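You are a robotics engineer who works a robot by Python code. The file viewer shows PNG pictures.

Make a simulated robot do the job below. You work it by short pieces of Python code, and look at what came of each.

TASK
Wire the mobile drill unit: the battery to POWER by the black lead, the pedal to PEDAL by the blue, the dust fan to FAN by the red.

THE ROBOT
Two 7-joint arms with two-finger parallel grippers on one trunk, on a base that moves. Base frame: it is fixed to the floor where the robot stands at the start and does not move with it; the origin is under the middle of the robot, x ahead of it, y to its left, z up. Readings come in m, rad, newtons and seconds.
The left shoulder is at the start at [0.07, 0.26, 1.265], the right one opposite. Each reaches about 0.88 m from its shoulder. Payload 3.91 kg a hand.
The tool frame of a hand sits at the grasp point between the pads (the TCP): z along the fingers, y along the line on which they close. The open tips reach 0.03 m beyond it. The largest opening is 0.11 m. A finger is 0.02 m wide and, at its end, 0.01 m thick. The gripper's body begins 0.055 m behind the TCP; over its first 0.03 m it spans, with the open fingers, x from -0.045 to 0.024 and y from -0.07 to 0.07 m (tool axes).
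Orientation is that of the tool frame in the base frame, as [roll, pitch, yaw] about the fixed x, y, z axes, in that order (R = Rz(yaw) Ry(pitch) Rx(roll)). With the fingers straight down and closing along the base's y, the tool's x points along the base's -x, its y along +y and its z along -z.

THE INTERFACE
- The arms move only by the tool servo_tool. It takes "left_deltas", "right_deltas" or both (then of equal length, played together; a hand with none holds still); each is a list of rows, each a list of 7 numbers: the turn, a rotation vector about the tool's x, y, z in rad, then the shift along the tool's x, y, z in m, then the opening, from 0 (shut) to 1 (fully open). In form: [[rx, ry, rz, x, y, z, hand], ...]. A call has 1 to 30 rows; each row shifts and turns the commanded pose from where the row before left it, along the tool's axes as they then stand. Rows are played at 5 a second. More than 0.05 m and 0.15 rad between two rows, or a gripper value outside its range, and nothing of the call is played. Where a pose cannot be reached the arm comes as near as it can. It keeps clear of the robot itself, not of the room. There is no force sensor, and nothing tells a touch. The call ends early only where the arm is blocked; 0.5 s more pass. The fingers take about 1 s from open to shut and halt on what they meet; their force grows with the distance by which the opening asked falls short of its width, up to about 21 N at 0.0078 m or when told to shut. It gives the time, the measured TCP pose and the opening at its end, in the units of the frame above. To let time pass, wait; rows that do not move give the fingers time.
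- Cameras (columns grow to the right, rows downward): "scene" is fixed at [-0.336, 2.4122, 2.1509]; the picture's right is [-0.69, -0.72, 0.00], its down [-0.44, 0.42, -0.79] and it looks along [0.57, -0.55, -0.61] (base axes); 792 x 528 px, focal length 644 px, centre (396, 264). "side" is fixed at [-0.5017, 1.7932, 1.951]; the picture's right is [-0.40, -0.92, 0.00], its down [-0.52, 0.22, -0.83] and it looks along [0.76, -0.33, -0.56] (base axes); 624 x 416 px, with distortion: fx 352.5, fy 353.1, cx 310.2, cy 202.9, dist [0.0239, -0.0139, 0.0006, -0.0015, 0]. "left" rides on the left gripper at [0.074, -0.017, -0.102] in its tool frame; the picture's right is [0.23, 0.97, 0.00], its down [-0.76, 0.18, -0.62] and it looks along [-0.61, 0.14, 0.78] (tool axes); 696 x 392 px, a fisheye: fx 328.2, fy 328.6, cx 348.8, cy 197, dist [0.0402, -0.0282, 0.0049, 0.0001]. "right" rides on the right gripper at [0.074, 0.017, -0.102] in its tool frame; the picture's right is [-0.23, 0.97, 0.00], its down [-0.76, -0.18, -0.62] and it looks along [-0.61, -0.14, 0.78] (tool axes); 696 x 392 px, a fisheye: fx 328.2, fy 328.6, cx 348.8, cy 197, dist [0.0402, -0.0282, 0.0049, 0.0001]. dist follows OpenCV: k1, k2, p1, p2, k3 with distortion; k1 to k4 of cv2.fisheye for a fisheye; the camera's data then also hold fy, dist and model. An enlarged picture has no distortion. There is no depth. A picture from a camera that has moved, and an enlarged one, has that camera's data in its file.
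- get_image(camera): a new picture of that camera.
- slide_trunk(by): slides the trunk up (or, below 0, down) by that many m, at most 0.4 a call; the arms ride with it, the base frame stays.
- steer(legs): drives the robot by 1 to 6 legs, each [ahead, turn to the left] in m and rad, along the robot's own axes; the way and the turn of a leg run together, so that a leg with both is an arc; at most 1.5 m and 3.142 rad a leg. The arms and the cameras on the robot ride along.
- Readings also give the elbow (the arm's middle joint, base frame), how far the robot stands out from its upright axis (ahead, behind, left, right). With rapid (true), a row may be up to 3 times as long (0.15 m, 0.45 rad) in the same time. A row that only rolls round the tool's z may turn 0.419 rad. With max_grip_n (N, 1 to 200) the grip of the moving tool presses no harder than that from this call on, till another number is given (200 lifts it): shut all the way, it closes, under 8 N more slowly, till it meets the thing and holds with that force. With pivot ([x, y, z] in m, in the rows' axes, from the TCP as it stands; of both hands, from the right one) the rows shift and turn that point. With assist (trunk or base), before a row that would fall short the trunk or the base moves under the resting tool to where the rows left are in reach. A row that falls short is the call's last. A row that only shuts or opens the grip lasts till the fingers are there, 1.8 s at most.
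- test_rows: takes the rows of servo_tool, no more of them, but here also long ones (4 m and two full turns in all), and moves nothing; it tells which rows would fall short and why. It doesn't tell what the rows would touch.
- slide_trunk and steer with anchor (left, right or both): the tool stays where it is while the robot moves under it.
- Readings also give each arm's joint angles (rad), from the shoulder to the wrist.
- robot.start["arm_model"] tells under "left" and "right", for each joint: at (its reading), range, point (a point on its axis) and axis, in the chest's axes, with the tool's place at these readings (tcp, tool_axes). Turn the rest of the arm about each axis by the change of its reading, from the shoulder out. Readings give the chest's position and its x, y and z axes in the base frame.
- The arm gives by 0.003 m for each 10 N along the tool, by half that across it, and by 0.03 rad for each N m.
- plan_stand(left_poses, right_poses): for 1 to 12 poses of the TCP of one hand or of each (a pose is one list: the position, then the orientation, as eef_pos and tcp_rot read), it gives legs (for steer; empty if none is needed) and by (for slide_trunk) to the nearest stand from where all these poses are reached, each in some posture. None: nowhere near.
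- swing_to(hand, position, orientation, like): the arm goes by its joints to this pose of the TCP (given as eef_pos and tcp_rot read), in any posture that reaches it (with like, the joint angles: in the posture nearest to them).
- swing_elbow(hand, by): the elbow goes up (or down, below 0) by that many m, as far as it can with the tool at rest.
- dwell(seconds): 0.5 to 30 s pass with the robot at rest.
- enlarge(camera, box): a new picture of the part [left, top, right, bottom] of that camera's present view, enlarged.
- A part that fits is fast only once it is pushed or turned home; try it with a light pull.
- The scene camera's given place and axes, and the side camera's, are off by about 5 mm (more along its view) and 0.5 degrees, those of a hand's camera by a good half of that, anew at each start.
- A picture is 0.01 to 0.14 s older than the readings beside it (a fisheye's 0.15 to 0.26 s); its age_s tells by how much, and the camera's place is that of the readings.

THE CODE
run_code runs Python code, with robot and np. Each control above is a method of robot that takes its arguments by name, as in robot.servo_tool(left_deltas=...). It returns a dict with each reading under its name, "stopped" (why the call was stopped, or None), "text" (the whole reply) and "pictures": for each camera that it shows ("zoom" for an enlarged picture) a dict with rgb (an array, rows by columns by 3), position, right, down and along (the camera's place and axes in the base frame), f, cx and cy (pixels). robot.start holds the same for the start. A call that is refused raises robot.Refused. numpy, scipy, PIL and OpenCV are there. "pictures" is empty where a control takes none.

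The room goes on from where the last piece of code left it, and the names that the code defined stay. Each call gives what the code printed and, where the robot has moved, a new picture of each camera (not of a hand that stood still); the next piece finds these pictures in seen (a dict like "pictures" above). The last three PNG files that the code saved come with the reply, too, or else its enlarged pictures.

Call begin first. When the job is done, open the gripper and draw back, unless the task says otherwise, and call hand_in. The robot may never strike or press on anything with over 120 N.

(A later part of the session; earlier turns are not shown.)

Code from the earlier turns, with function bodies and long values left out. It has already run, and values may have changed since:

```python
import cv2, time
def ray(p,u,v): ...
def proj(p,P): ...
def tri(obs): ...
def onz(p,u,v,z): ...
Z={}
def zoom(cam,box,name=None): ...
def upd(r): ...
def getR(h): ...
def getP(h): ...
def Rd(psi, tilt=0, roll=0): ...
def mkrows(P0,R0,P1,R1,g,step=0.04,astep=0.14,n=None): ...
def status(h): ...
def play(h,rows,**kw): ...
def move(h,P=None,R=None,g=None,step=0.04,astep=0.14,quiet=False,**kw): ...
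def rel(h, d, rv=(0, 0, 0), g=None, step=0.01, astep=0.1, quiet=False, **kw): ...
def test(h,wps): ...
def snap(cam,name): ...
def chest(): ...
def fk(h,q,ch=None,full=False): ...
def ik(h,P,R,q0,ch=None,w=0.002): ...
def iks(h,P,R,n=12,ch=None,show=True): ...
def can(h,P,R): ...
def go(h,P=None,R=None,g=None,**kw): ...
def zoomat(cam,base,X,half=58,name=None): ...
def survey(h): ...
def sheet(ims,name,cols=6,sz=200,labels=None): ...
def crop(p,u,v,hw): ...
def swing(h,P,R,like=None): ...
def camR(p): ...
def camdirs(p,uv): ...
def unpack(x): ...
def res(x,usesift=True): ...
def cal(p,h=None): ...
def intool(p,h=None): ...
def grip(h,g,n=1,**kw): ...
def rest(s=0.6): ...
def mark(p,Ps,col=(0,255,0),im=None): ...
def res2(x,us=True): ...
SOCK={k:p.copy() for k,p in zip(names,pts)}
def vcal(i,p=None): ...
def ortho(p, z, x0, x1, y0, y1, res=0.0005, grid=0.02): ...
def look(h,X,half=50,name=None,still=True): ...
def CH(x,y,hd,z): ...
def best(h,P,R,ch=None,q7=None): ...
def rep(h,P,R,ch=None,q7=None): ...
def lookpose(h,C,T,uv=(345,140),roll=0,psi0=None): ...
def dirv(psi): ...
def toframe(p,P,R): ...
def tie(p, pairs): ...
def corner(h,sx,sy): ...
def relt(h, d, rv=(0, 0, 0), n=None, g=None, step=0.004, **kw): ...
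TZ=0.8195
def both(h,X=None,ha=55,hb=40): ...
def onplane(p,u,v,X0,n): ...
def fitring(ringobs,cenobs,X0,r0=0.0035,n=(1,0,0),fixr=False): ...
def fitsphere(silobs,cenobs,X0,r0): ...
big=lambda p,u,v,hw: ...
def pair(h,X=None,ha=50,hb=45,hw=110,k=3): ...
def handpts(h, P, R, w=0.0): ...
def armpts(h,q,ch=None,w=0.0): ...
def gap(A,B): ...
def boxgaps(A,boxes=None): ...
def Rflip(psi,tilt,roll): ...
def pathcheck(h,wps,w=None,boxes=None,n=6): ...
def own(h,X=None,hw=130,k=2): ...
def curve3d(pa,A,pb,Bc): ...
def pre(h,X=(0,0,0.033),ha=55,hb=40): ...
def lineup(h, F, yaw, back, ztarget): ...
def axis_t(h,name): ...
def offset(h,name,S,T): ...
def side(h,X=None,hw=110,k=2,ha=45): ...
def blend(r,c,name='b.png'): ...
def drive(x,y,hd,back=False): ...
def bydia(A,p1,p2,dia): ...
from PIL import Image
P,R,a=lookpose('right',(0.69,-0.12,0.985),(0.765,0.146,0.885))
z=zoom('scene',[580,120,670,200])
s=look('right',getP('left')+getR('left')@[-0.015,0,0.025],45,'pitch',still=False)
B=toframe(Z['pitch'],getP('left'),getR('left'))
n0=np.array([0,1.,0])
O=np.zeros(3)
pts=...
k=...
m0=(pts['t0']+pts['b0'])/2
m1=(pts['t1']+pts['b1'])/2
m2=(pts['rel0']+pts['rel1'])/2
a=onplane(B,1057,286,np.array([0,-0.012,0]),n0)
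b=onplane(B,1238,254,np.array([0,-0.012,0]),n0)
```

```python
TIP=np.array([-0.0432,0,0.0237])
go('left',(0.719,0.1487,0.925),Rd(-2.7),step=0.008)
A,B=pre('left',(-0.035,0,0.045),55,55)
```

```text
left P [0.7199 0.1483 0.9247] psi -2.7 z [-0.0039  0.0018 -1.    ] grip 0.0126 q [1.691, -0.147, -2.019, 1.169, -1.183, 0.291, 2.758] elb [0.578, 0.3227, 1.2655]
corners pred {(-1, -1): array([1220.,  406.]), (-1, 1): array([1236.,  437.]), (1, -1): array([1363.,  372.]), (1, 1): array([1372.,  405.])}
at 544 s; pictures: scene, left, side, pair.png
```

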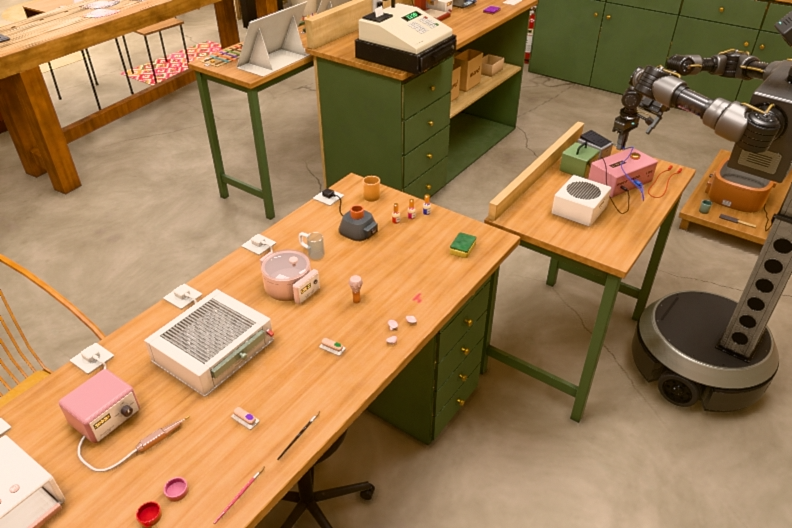

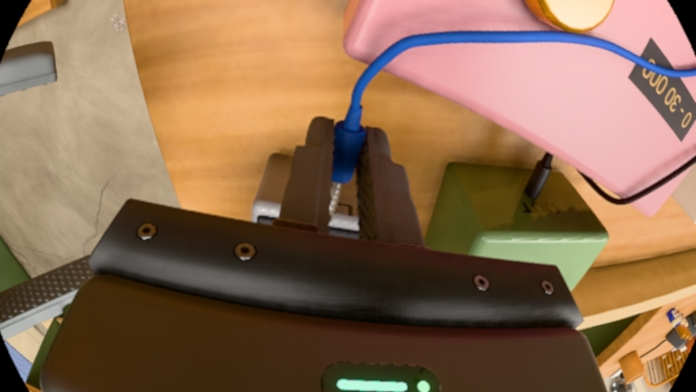

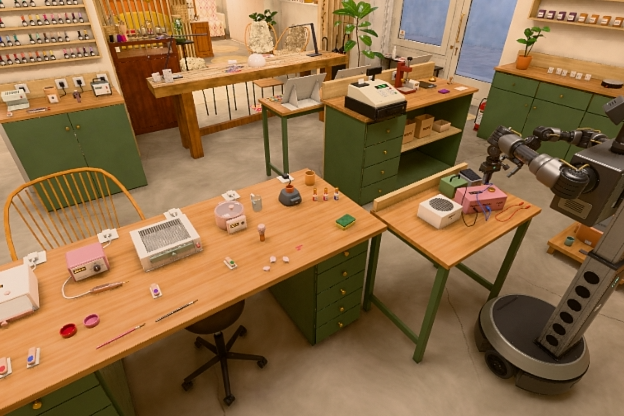

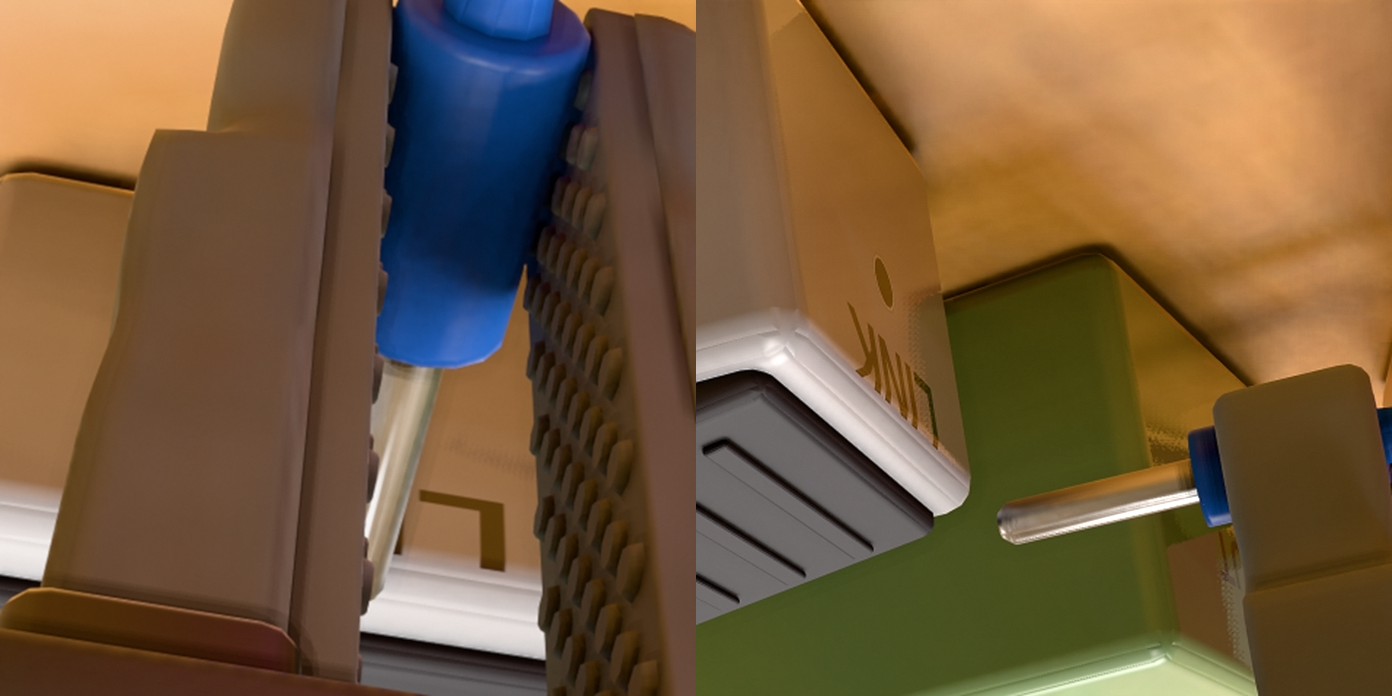

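```python
go('left',(0.720,0.1487-0.007,0.887),Rd(-2.7),step=0.006)
A,B=pair('left',(-0.049,0.003,0.0245),hw=110,k=3)
print(proj(A,TIP),proj(B,TIP))
S=getR('left').T@(SOCK['LINK']-getP('left'));print(S,proj(A,S),proj(B,S))
```

```text
left P [0.7196 0.1415 0.8867] psi -2.6 z [ 0.0061  0.0023 -1.    ] grip 0.0126 q [1.618, -0.171, -2.046, 1.121, -1.148, 0.239, 2.745] elb [0.5755, 0.3165, 1.2348]
[[259.5797 175.3694]] [[1106.6468  282.6681]]
[-0.0542  0.0072  0.0239] [[443.0867 508.3542]] [[906.2465 414.4291]]
at 546 s; pictures: scene, left, side, pair.png
```

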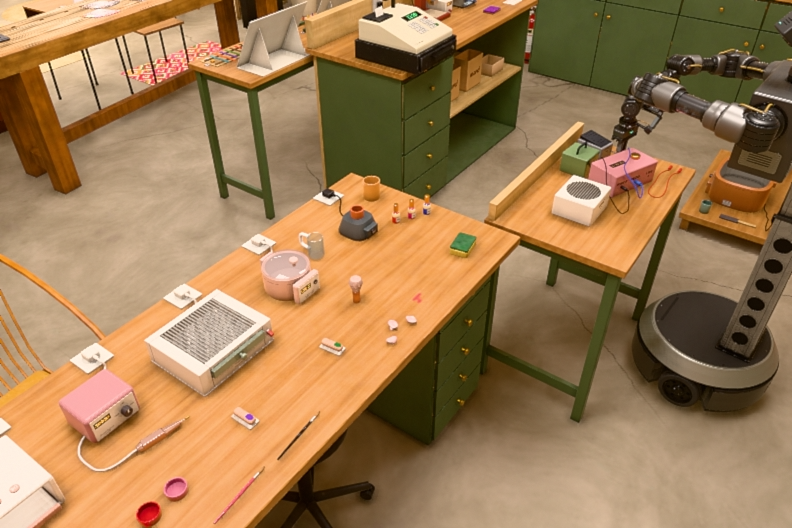

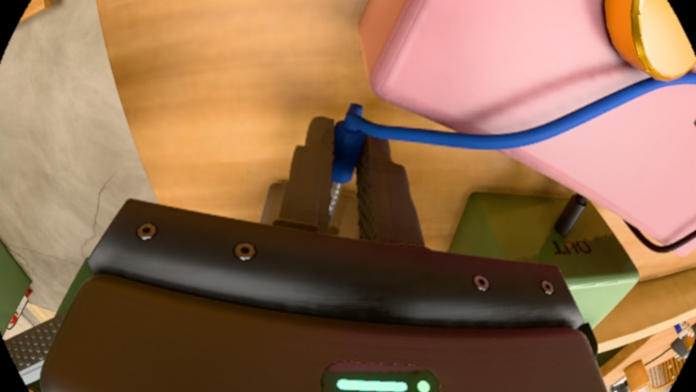

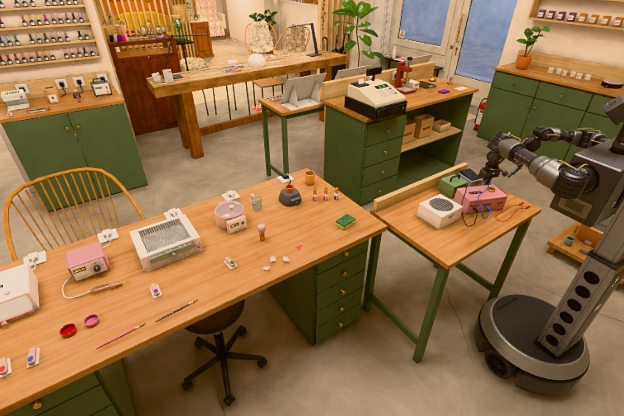

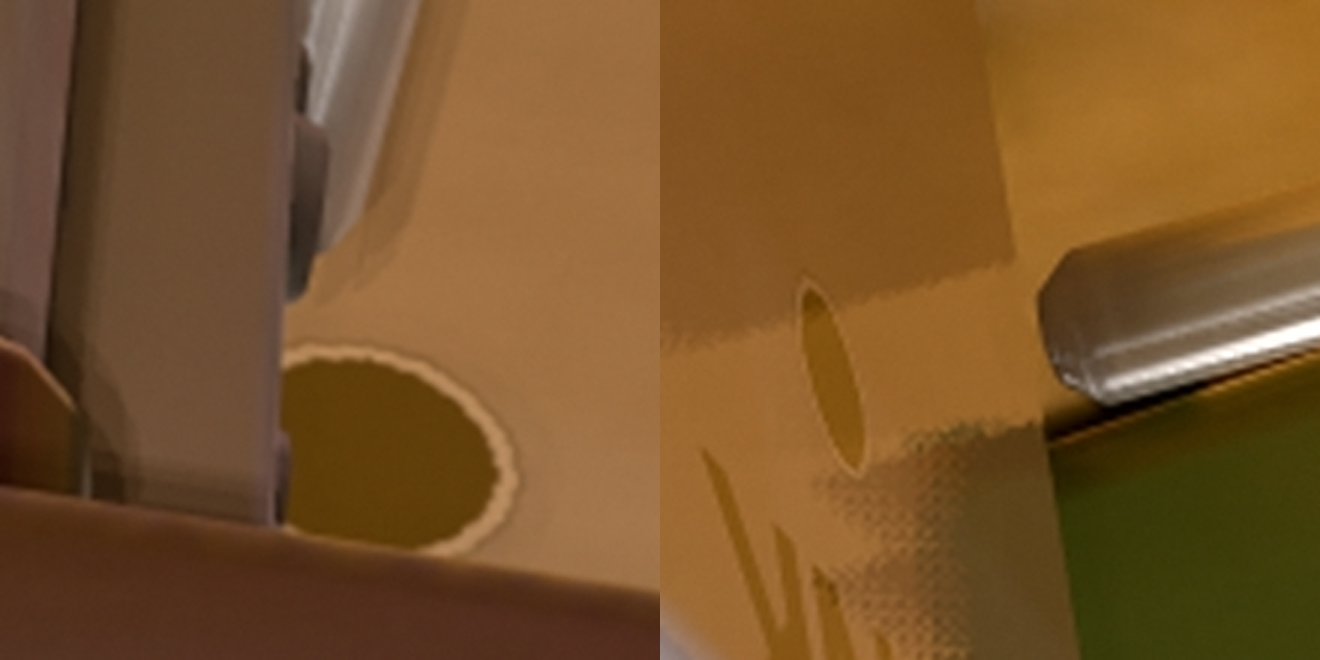

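```python
def linedist(p,u,v,X0,n):
    o,d=ray(p,u,v);c=np.cross(d,n);c/=np.linalg.norm(c);return (X0-o)@c
for uv in [(462,0),(436,112),(410,215)]:
    print(linedist(A,*uv,TIP,np.array([1.,0,0]))*1000)
print(proj(A,[[-0.0445,0.0032,0.0237],[-0.046,0,0.0237],[-0.046,0.002,0.0237]]))
TC=np.array([-0.0445,0,0.0237])
B2=tie(B,[(TC,1092.5,327.5)])
n=axis_t('left','LINK')
S,r=fitring([(A,*uv) for uv in [(290,346),(340,341),(400,353),(460,384),(500,426),(519,475),(505,520),(460,552)]]+[(B2,805,277),(B2,860,478)],[(B2,832.5,377.5)],[-0.054,0.005,0.025],0.004,n)
print(S,r);offset('left','LINK',S,TC)
print(getP('left')+getR('left')@S[:3])
z=zoom('scene',[580,120,670,200])
```

```text
-3.828852374664995
-3.961527142298027
-4.03459767450989
[[370.5225 231.3271]
 [239.3101 253.0042]
 [314.2695 265.2103]]
tie shifts mm [[-0.3, -0.7, 1.4]]
[-0.0565  0.005   0.0273  0.0047] [ 0.07  0.23  0.27  0.27  0.18  0.09 -0.21 -0.65 -0.31  0.07  0.9  -0.01
  0.53  0.07]
axial 12.0 mm, lateral [0.01 5.03 3.49]
[0.7765 0.1438 0.8596]
at 546 s; pictures: 1088_zoom.png
```

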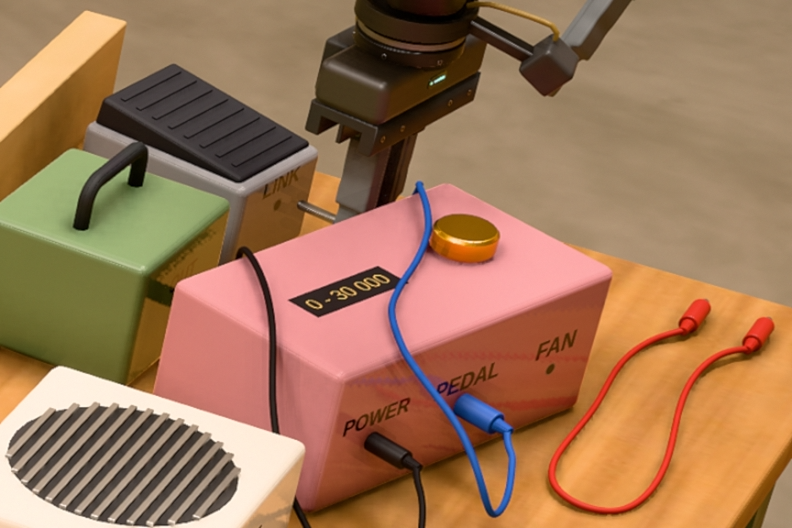

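```python
TC=np.array([-0.0445,0.00075,0.0237])
B2=tie(B,[(TC,1092.5,327.5)])
S,r=fitring([(A,*uv) for uv in [(290,346),(340,341),(400,353),(460,384),(500,426),(519,475),(505,520),(460,552)]]+[(B2,805,277),(B2,860,478)],[(B2,832.5,377.5)],[-0.054,0.005,0.025],0.0045,n,True)
print(S,r);n,ax,lat=offset('left','LINK',S,TC)
relt('left',lat+n*0.005,n=3)
A,B=pair('left',(-0.047,0.001,0.0245),hw=110,k=3)
```

```text
tie shifts mm [[-0.1, -0.5, 1.1]]
[-0.0564  0.0052  0.0271  0.0045] [ 0.35  0.45  0.42  0.33  0.19  0.06 -0.23 -0.62 -0.2   0.4   0.92 -0.11
  0.75  0.11]
axial 11.9 mm, lateral [0.01 4.48 3.37]
left P [0.7247 0.1453 0.8836] psi -2.6 z [ 0.0061  0.0023 -1.    ] grip 0.0126 q [1.609, -0.166, -2.023, 1.093, -1.173, 0.232, 2.71] elb [0.5771, 0.3197, 1.2274]
at 548 s; pictures: scene, left, side, pair.png
```

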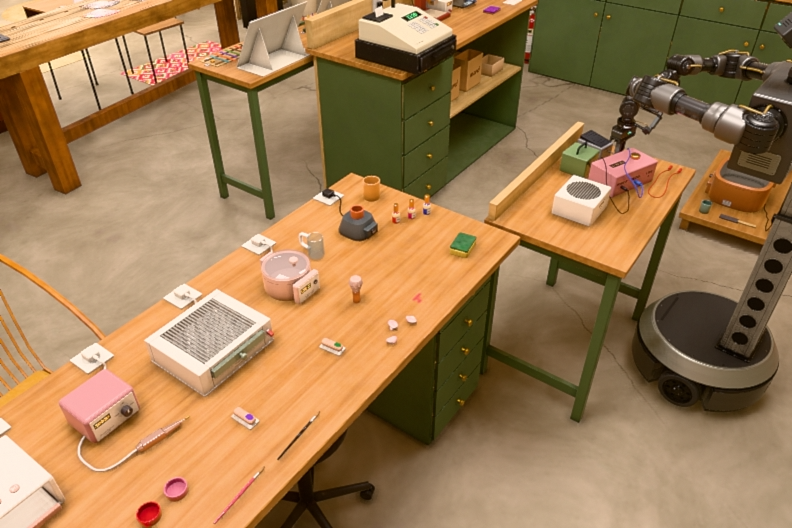

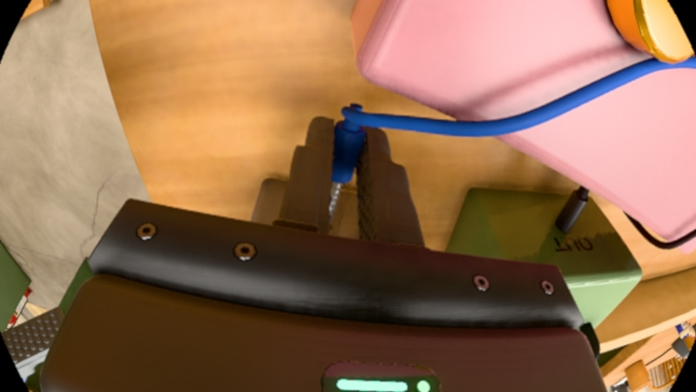

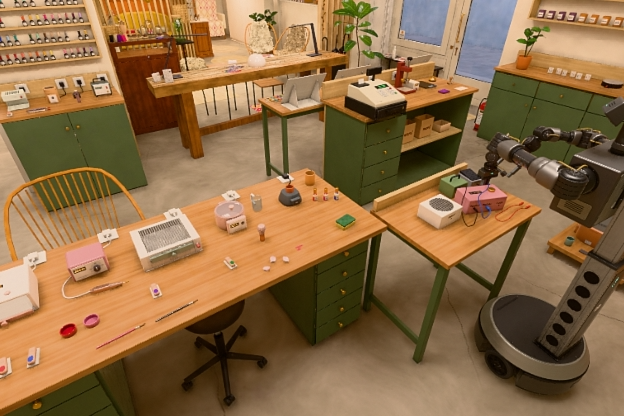

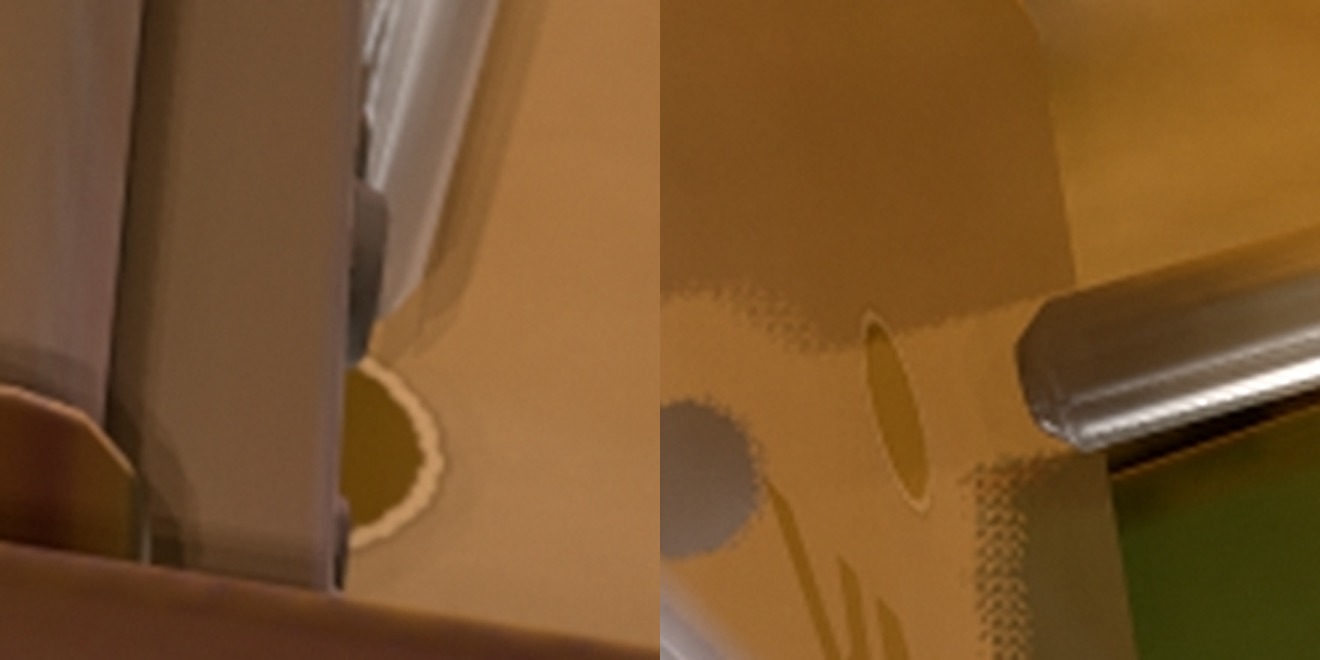

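```python
for uv in [(545,0),(506,150),(468,285)]:
    print(linedist(A,*uv,TC,np.array([1.,0,0]))*1000)
B2=tie(B,[(TC,1071,374.5)])
n=axis_t('left','LINK')
for fx in (False,True):
    S,r=fitring([(A,*uv) for uv in [(368,355),(405,381),(432,418),(445,460),(432,503),(400,532),(355,548)]]+[(B2,869,309),(B2,925,513)],[(B2,897,411)],[-0.052,0.001,0.024],0.0045,n,fx)
    print(S,r);n,ax,lat=offset('left','LINK',S,TC)
print(proj(A,[TC+[-0.0015,0,0],TC+[0,0.003175,0]]),proj(B2,[TC+[-0.0015,0,0],TC+[-0.007,0,0]]))
```

```text
-3.2162451783791592
-3.293006650507008
-3.292003535693121
tie shifts mm [[-0.5, -0.9, 1.7]]
[-0.0518  0.0007  0.0245  0.0044] [ 0.5   0.43  0.21  0.04 -0.25 -0.52 -0.75 -0.11  0.44  0.76 -0.11  0.67
 -0.01]
axial 7.3 mm, lateral [ 0.   -0.05  0.78]
[-0.0517  0.0005  0.0245  0.0045] [ 0.46  0.41  0.23  0.07 -0.23 -0.51 -0.78 -0.16  0.37  0.82 -0.1   0.67
 -0.02]
axial 7.2 mm, lateral [ 0.   -0.19  0.71]
[[326.8502 322.9864]
 [457.1086 301.181 ]] [[1036.9753  383.8651]
 [ 912.9273  418.0087]]
at 548 s; pictures: none, as the robot has not moved
```

```python
relt('left',np.array([0,-0.0001,0.0006])+n*0.0045,n=3)
rest(0.5)
XL=np.array([0.7762,0.1455,0.860])
ref=look('right',XL,45,'ref',still=False)
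u0,v0=proj(ref,XL)[0];print(u0,v0)
ims=[big(ref,u0,v0,80)]
relt('left',n*0.003,n=2);rest(0.5);c=look('right',XL,45,still=False);ims.append(big(c,u0,v0,80))
relt('left',n*0.003,n=2);rest(0.5);c=look('right',XL,45,still=False);ims.append(big(c,u0,v0,80))
blend(ref,c)
Image.fromarray(np.hstack(ims)).save('s.png')
```

```text
left P [0.7287 0.1464 0.8824] psi -2.6 z [ 0.0061  0.0023 -1.    ] grip 0.0126 q [1.606, -0.176, -2.03, 1.061, -1.171, 0.244, 2.691] elb [0.58, 0.3167, 1.2268]
359.6216983260035 364.8549186598808
left P [0.7324 0.1452 0.8832] psi -2.7 z [ 0.0081  0.0022 -1.    ] grip 0.0126 q [1.604, -0.182, -2.035, 1.04, -1.171, 0.253, 2.681] elb [0.5787, 0.3114, 1.2267]
left P [0.7361 0.1462 0.8828] psi -2.6 z [ 0.007   0.0003 -1.    ] grip 0.0126 q [1.602, -0.19, -2.042, 1.018, -1.171, 0.264, 2.667] elb [0.5734, 0.3101, 1.2278]
at 552 s; pictures: scene, left, side, b.png, s.png
```

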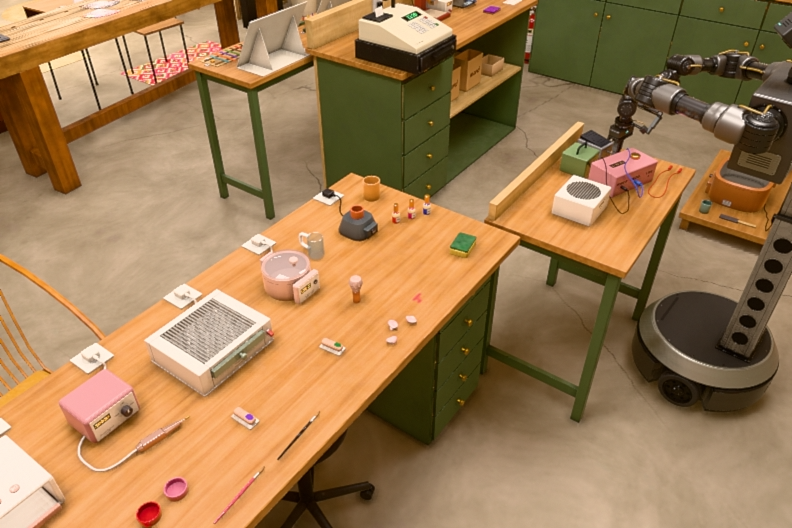

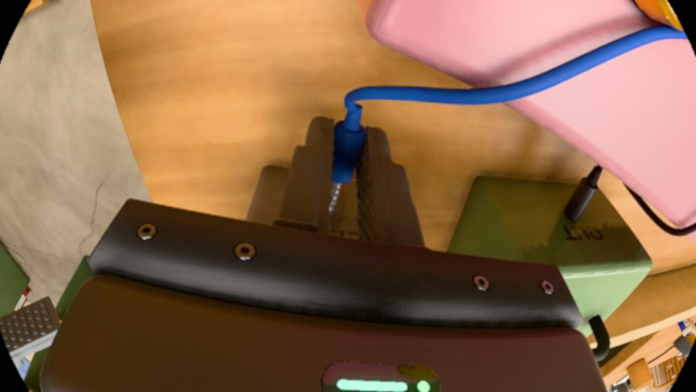

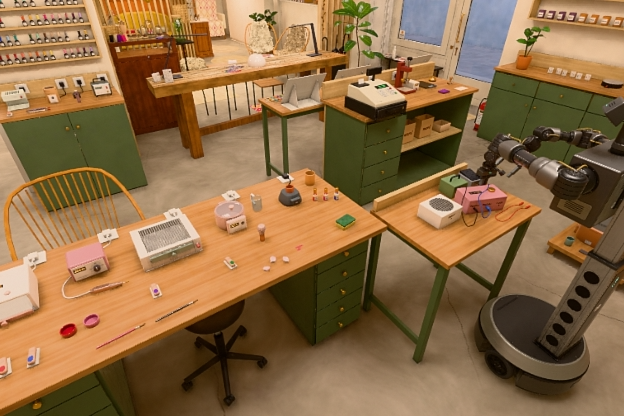

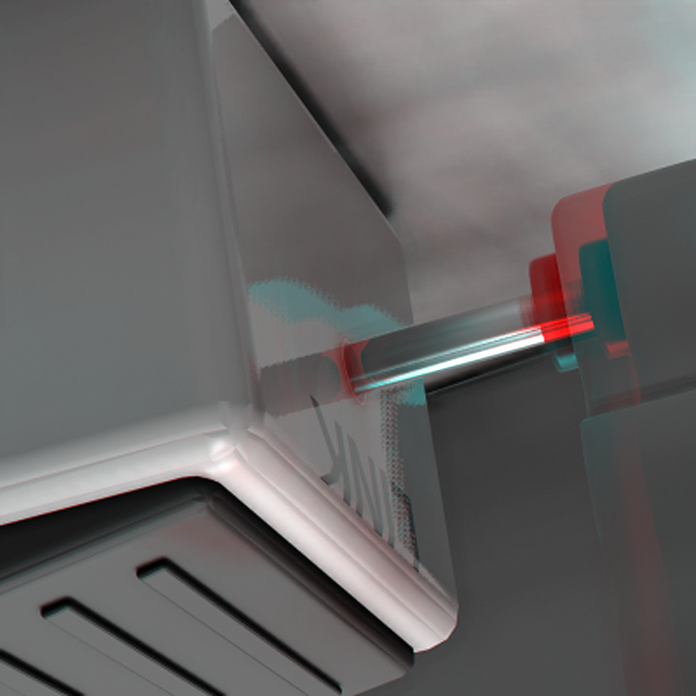

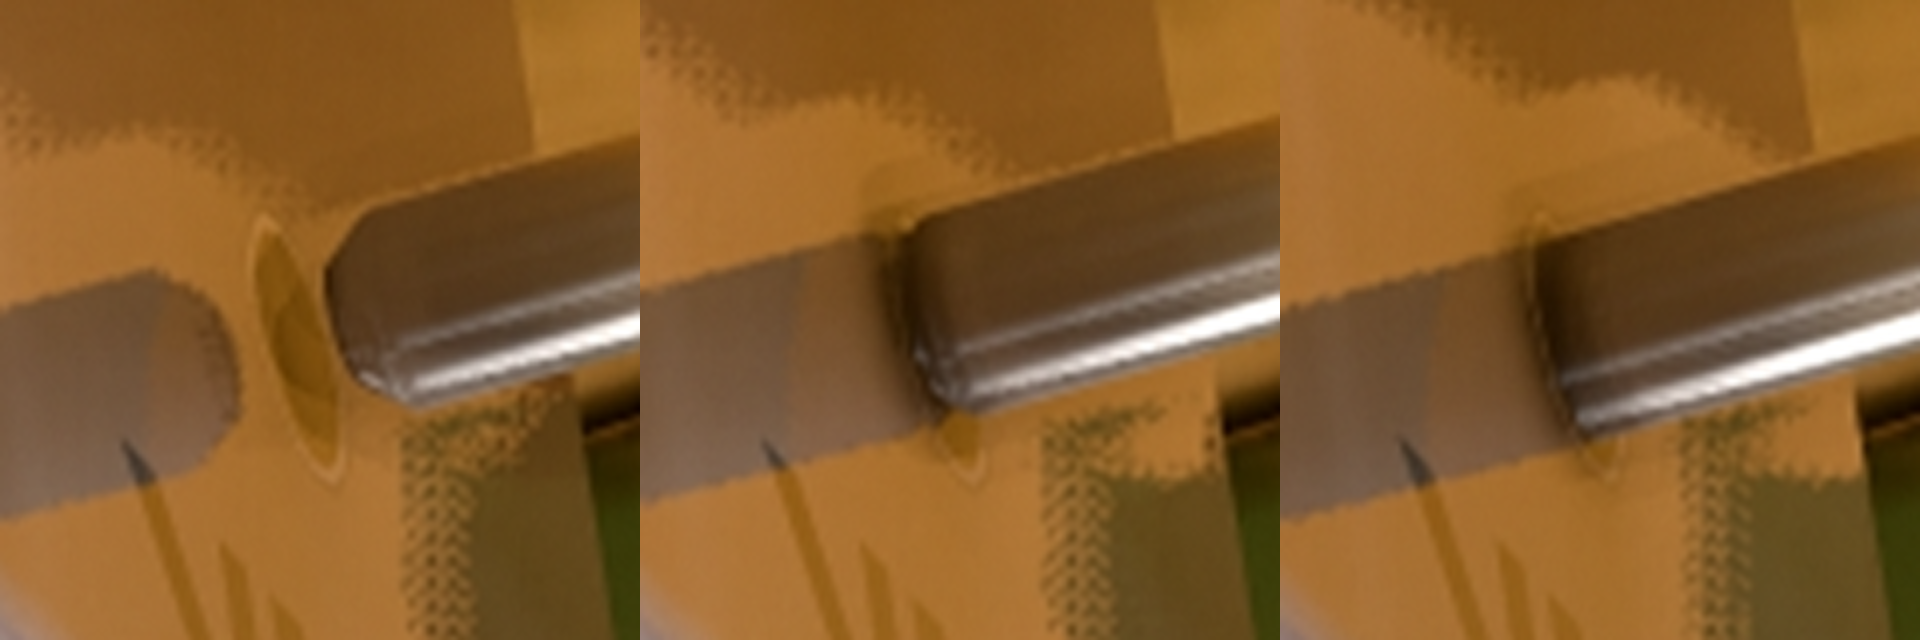

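```python
def shift(a,b,box):
    x0,y0,x1,y1=box
    g=lambda p:cv2.cvtColor(p['rgb'],cv2.COLOR_RGB2GRAY).astype(np.float32)
    t=g(a)[y0:y1,x0:x1];r=cv2.matchTemplate(g(b),t,cv2.TM_CCOEFF_NORMED);_,m,_,l=cv2.minMaxLoc(r);return np.array(l)-[x0,y0],round(m,2)
relt('left',(0,0,-0.0003),n=1)
for i in range(6):
    relt('left',n*0.003,n=2);rest(0.5);c=look('right',XL,45,still=False)
    s,m=shift(ref,c,(30,480,330,680));print(i,s,m)
    if np.linalg.norm(s)>3: break
blend(ref,c);Image.fromarray(c['rgb']).save('s.png')
```

```text
left P [0.7361 0.1462 0.8827] psi -2.6 z [ 0.009   0.0002 -1.    ] grip 0.0126 q [1.602, -0.188, -2.042, 1.018, -1.171, 0.262, 2.669] elb [0.5759, 0.3077, 1.2259]
left P [0.7383 0.1467 0.8831] psi -2.6 z [ 0.0061  0.0023 -1.    ] grip 0.0126 q [1.6, -0.201, -2.049, 0.988, -1.171, 0.278, 2.655] elb [0.5754, 0.3044, 1.2236]
0 [-3 -2] 0.99
at 554 s; pictures: scene, left, side, b.png, s.png
```

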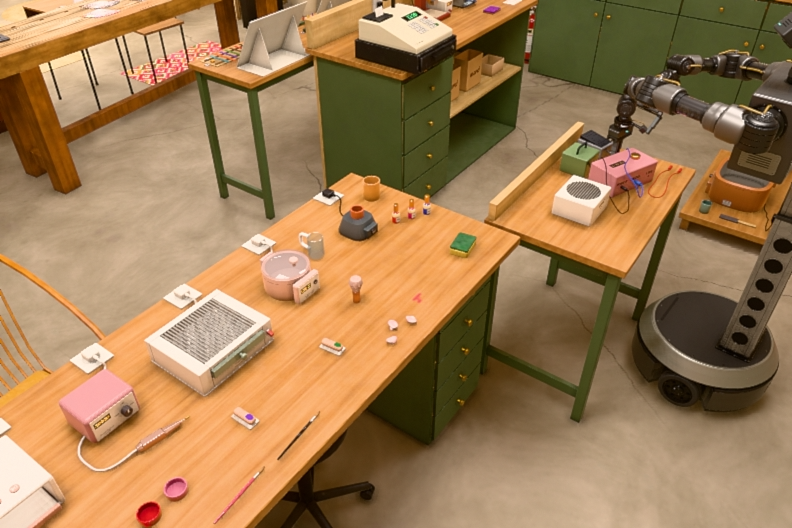

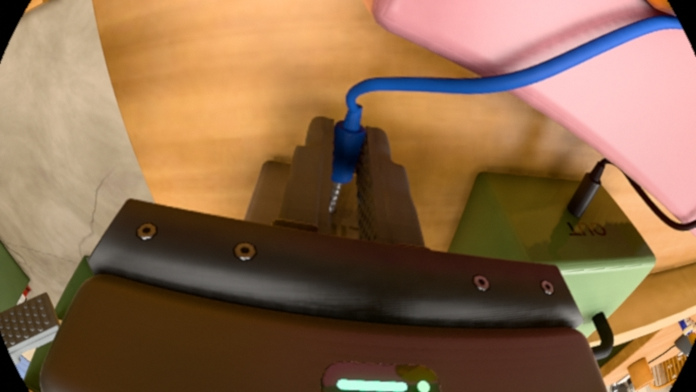

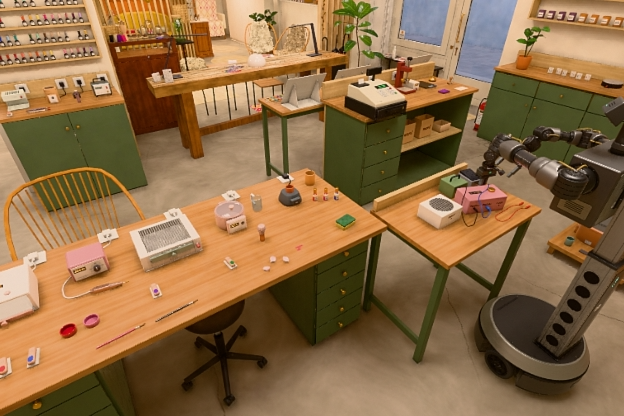

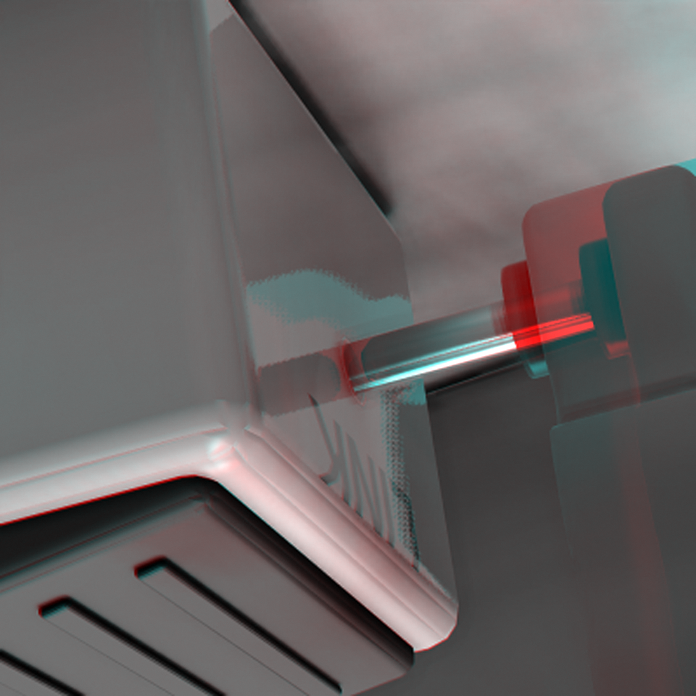

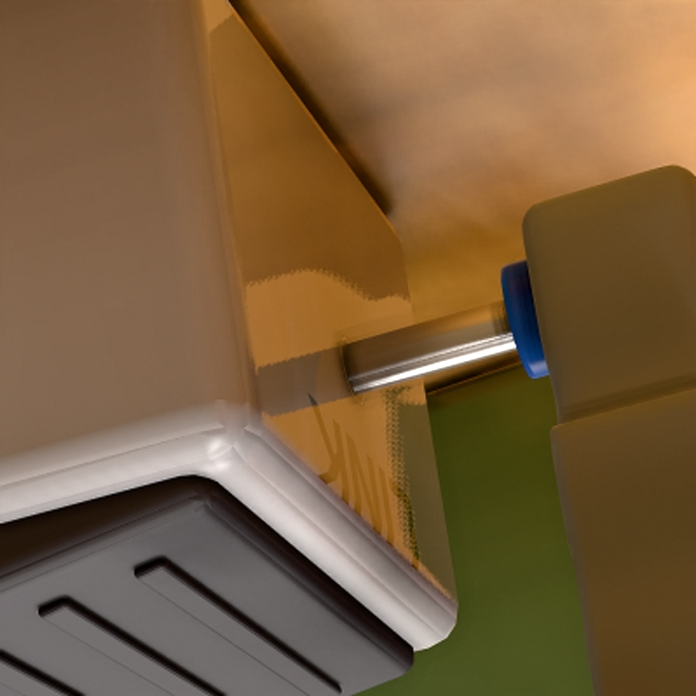

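```python
for i in range(5):
    relt('left',n*0.003,n=2);rest(0.5);c=look('right',XL,45,still=False)
    s,m=shift(ref,c,(30,480,330,680));print(i,s,m)
    if np.linalg.norm(s)>10: break
blend(ref,c);Image.fromarray(c['rgb']).save('s.png')
```

```text
left P [0.7408 0.1467 0.8837] psi -2.6 z [ 0.008   0.0002 -1.    ] grip 0.0126 q [1.6, -0.204, -2.054, 0.974, -1.171, 0.284, 2.644] elb [0.5748, 0.3038, 1.2254]
0 [-4 -2] 0.98
left P [0.7427 0.1445 0.883 ] psi -2.5 z [ 0.0042  0.0034 -1.    ] grip 0.0126 q [1.597, -0.215, -2.061, 0.948, -1.171, 0.3, 2.632] elb [0.5734, 0.3011, 1.2274]
1 [-9  4] 0.98
left P [0.7461 0.1451 0.8831] psi -2.5 z [ 0.0052  0.0034 -1.    ] grip 0.0126 q [1.597, -0.222, -2.068, 0.925, -1.171, 0.311, 2.618] elb [0.5734, 0.2974, 1.2211]
2 [-12   5] 0.96
at 557 s; pictures: scene, left, side, b.png, s.png
```

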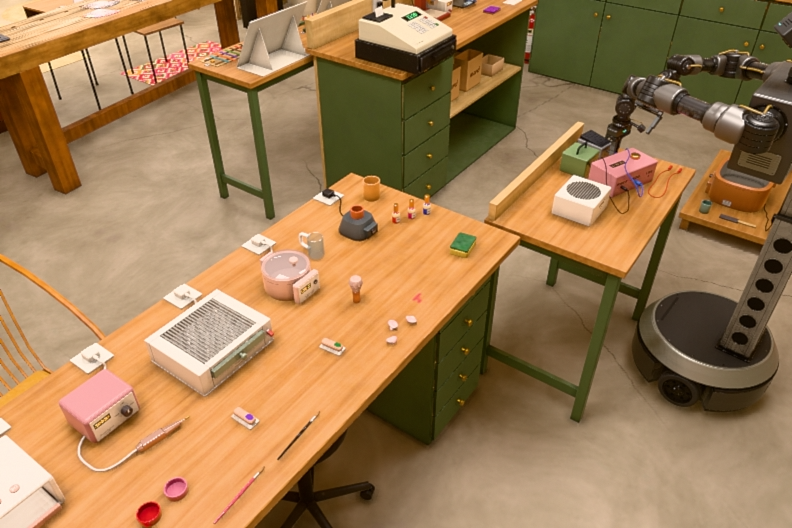

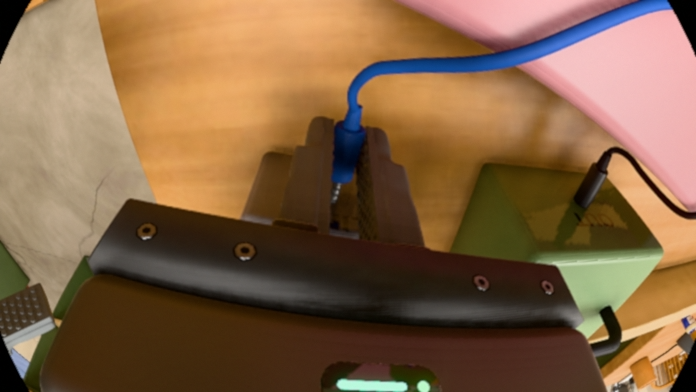

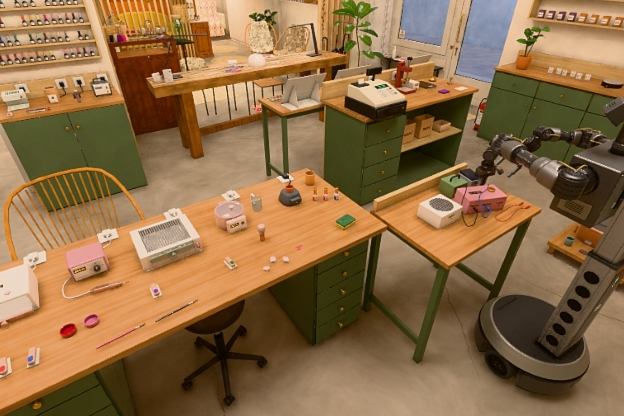

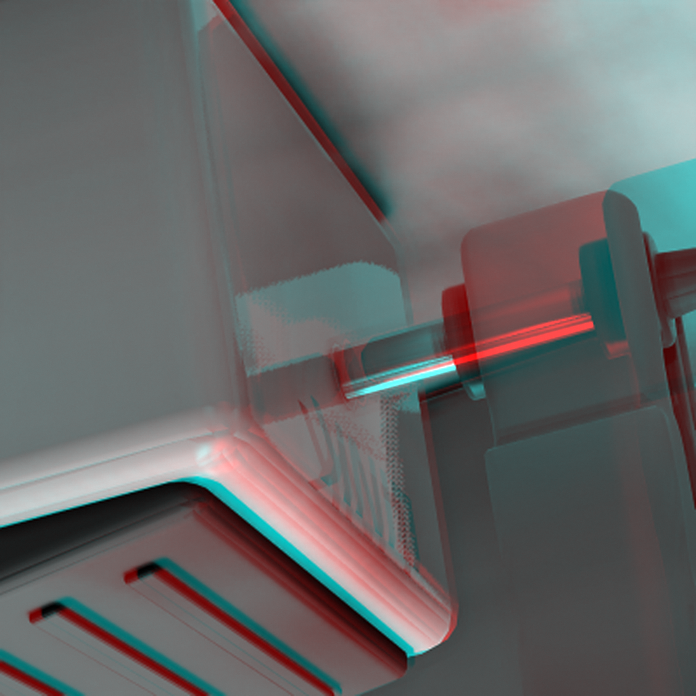

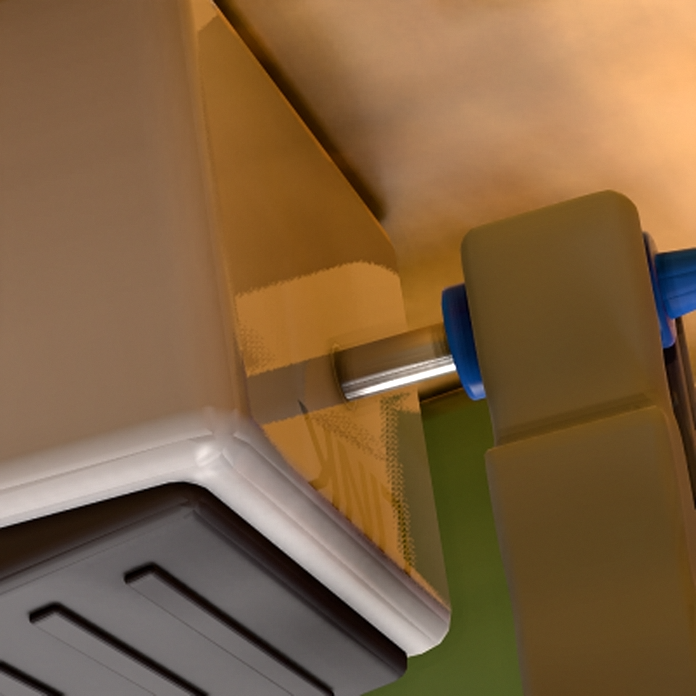

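```python
Rb=Rd(87.3,38)
def tcp_for_tip(tip,R): return np.array(tip)-R[:,2]*0.03
Ph=tcp_for_tip((0.917,0.09,0.955),Rb);Pb=tcp_for_tip((0.912,0.14,0.868),Rb)
print(Ph,Pb)
pathcheck('right',[((0.80,-0.01,0.98),Rd(85,40)),(Ph,Rb),(Pb,Rb)],w=0.0)
test('right',[((0.80,-0.01,0.98),Rd(85,40)),(Ph,Rb),(Pb,Rb)])
```

```text
[0.9161 0.0716 0.9786] [0.9111 0.1216 0.8916]
[ 0.8  -0.01  0.98] err 0.0000 margin 0.59 gap 0.043 {} [ 1.52  0.68 -1.62  1.46 -0.88  0.34  1.08]
[0.9161 0.0716 0.9786] err 0.0000 margin 0.44 gap 0.054 {'pedal': 0.046} [ 1.6   0.11 -2.13  0.53 -0.63  0.94  1.09]
[0.9111 0.1216 0.8916] err 0.0004 margin 0.10 gap 0.050 {'pedal': -0.004, 'rail': 0.011, 'table': 0.044} [ 1.37 -0.06 -2.46  0.21 -0.03  1.06  1.6 ]
every row is in reach
at 557 s; pictures: scene, side
```

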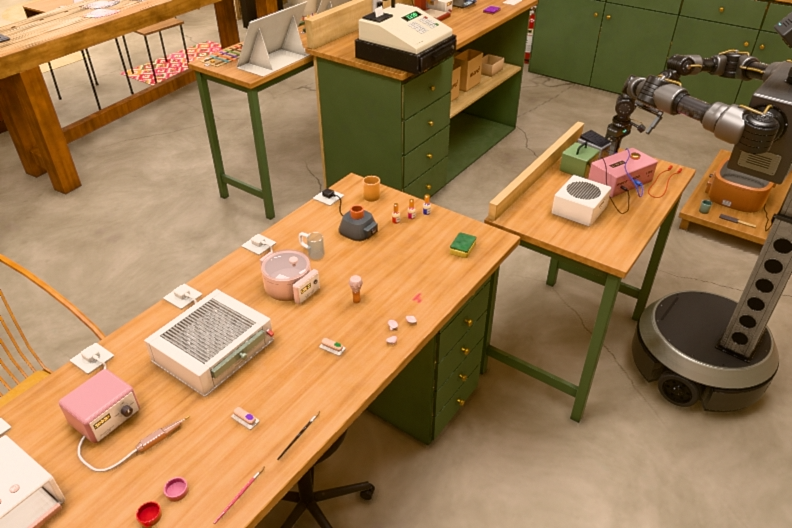

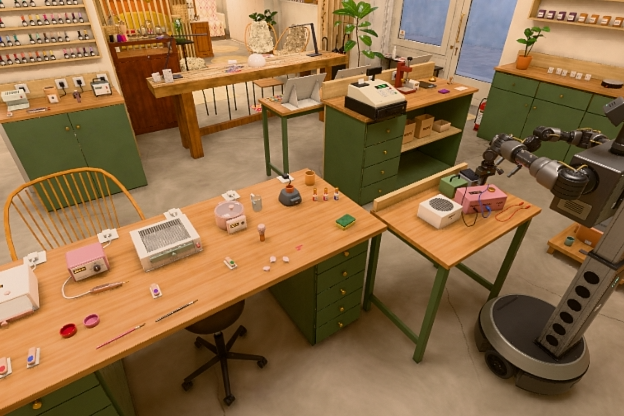

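```python
for ps,ti,ro,tip in [(87.3,38,0,(0.909,0.138,0.870)),(87.3,30,0,(0.909,0.138,0.870)),(87.3,45,0,(0.909,0.138,0.870)),(87.3,52,0,(0.909,0.138,0.870)),(87.3,45,0,(0.909,0.13,0.872)),(87.3,20,0,(0.909,0.135,0.870))]:
    R=Rd(ps,ti,ro);print(ps,ti,ro,rep('right',tcp_for_tip(tip,R),R,q7=1.4))
print(chest()[0])
go('right',(0.76,-0.02,0.98),Rd(83,40),g=0,step=0.02)
go('right',(0.90,0.03,0.985),Rb,step=0.02)
rest(0.5)
f=cal(snap('right','tmp'))
c=look('right',(0.89,0.13,0.88),110,'pb',still=False)
Image.fromarray(c['rgb']).save('s.png')
status('left')
```

```text
87.3 38 0 0.21[1.4, -0.0, -2.4, 0.3, -0.2, 1.0, 1.4]
87.3 30 0 0.00[1.4, -0.1, -2.6, 0.2, -0.1, 1.1, 1.6]
87.3 45 0 0.31[1.4, 0.0, -2.2, 0.3, -0.2, 1.0, 1.4]
87.3 52 0 0.26[1.3, 0.0, -2.1, 0.3, -0.1, 1.0, 1.4]
87.3 45 0 0.35[1.4, 0.0, -2.2, 0.4, -0.3, 1.0, 1.3]
87.3 20 0 X0.011[1.5, -0.2, -2.6, 0.3, -0.5, 1.0, 1.4]
[0.1602 0.0995 1.2278]
right P [ 0.7599 -0.019   0.9787] psi 82.8 z [ 0.0732  0.637  -0.7674] grip 0.0 q [1.337, 0.761, -1.311, 1.646, -1.065, 0.164, 1.11] elb [0.5736, -0.354, 1.1697]
right P [0.8997 0.0282 0.986 ] psi 87.2 z [ 0.0387  0.6119 -0.79  ] grip 0.0 q [1.564, 0.209, -1.709, 0.517, -1.119, 0.681, 0.63] elb [0.6394, -0.1553, 1.2216]
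left P [0.7465 0.1452 0.883 ] psi -2.6 z [ 0.0051  0.0024 -1.    ] grip 0.0126 q [1.597, -0.222, -2.068, 0.925, -1.169, 0.309, 2.618] elb [0.5734, 0.2974, 1.2211]
at 561 s; pictures: scene, right, side, s.png
```

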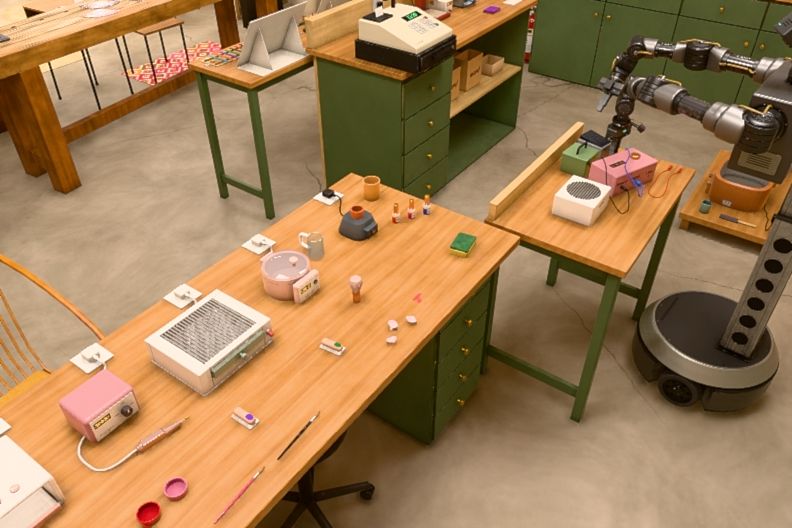

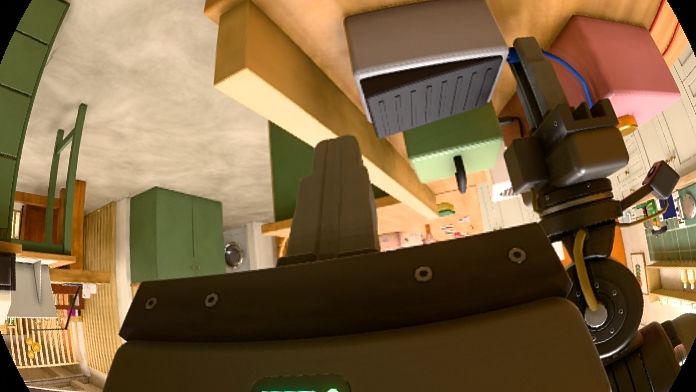

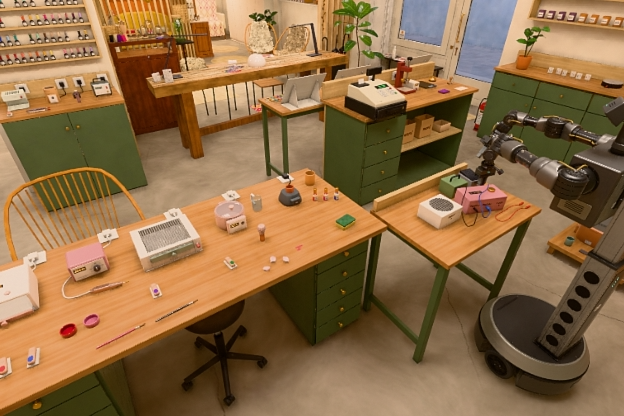

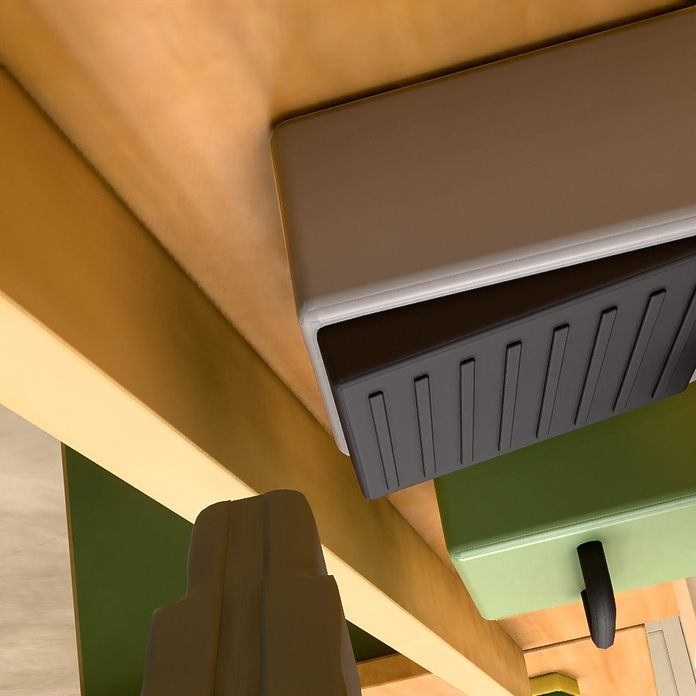

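```python
c=Z['pb']
for nm,uv,z in [('rb',(272,125),TZ+0.002),('rt',(300,315),0.883),('lt',(338,452),0.883),('plate_r',(334,385),0.903),('plate_l',(364,497),0.903),('rail0',(0,65),TZ),('rail1',(330,437),TZ),('railt0',(0,292),0.88),('railt1',(195,440),0.88),('railt0',(0,292),0.89),('railt1',(195,440),0.89),('side',(690,8),TZ+0.002)]:
    print(nm,onz(c,*uv,z))
ct=intool(c,'right')
for uv,z in [((190,535),0.027),((321,530),0.027),((333,578),0.004),((152,612),0.004)]: print(onplane(ct,*uv,np.array([0.01,0,0]),np.array([1.,0,0])))
```

```text
rb [0.8943 0.1004 0.8215]
rt [0.8947 0.0988 0.883 ]
lt [0.8986 0.1786 0.883 ]
plate_r [0.8893 0.1019 0.903 ]
plate_l [0.8921 0.1749 0.903 ]
rail0 [0.9539 0.061  0.8195]
rail1 [0.9119 0.2882 0.8195]
railt0 [0.96  0.065 0.88 ]
railt1 [0.9416 0.1532 0.88  ]
railt0 [0.9538 0.0534 0.89  ]
railt1 [0.9366 0.1354 0.89  ]
side [0.7839 0.104  0.8215]
[ 0.01   -0.0099  0.0209]
[0.01   0.0121 0.014 ]
[ 0.01    0.0134 -0.    ]
[ 0.01   -0.0141  0.0002]
at 561 s; pictures: none, as the robot has not moved
```

```python
Rb=Rd(90,44)
P1=tcp_for_tip((0.917,0.125,0.925),Rb);P2=tcp_for_tip((0.917,0.138,0.874),Rb)
pathcheck('right',[(P1,Rb),(P2,Rb)],w=0.0);test('right',[(P1,Rb),(P2,Rb)])
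go('right',P1,Rb,step=0.012)
rest(0.5);c=look('right',(0.9,0.13,0.89),80,'pb',still=False);status('left')
Image.fromarray(c['rgb']).save('s.png')
```

```text
[0.917  0.1042 0.9466] err 0.0000 margin 0.34 gap 0.059 {'pedal': 0.017, 'rail': 0.035} [ 1.49  0.06 -2.22  0.41 -0.29  1.05  1.29]
[0.917  0.1172 0.8956] err 0.0058 margin 0.15 gap 0.050 {'pedal': -0.002, 'rail': 0.01} [ 1.34 -0.03 -2.36  0.18 -0.    1.11  1.51]
right hand would fall short: row 2 (row 2: the arm is stretched; short by 0.027 m and 0.0 rad; the last pose is in reach with the trunk moved by -0.05 m; with assist the robot looks for a place from which the rows are in reach)
right P [0.9194 0.1046 0.9485] psi 90.2 z [-0.0052  0.6911 -0.7228] grip 0.0 q [1.449, -0.023, -2.231, 0.211, -0.36, 1.155, 1.225] elb [0.6246, -0.0751, 1.1671]
left P [0.7466 0.1452 0.883 ] psi -2.7 z [ 0.006   0.0003 -1.    ] grip 0.0126 q [1.597, -0.223, -2.068, 0.925, -1.169, 0.309, 2.618] elb [0.5734, 0.2974, 1.2211]
at 564 s; pictures: scene, right, side, s.png
```

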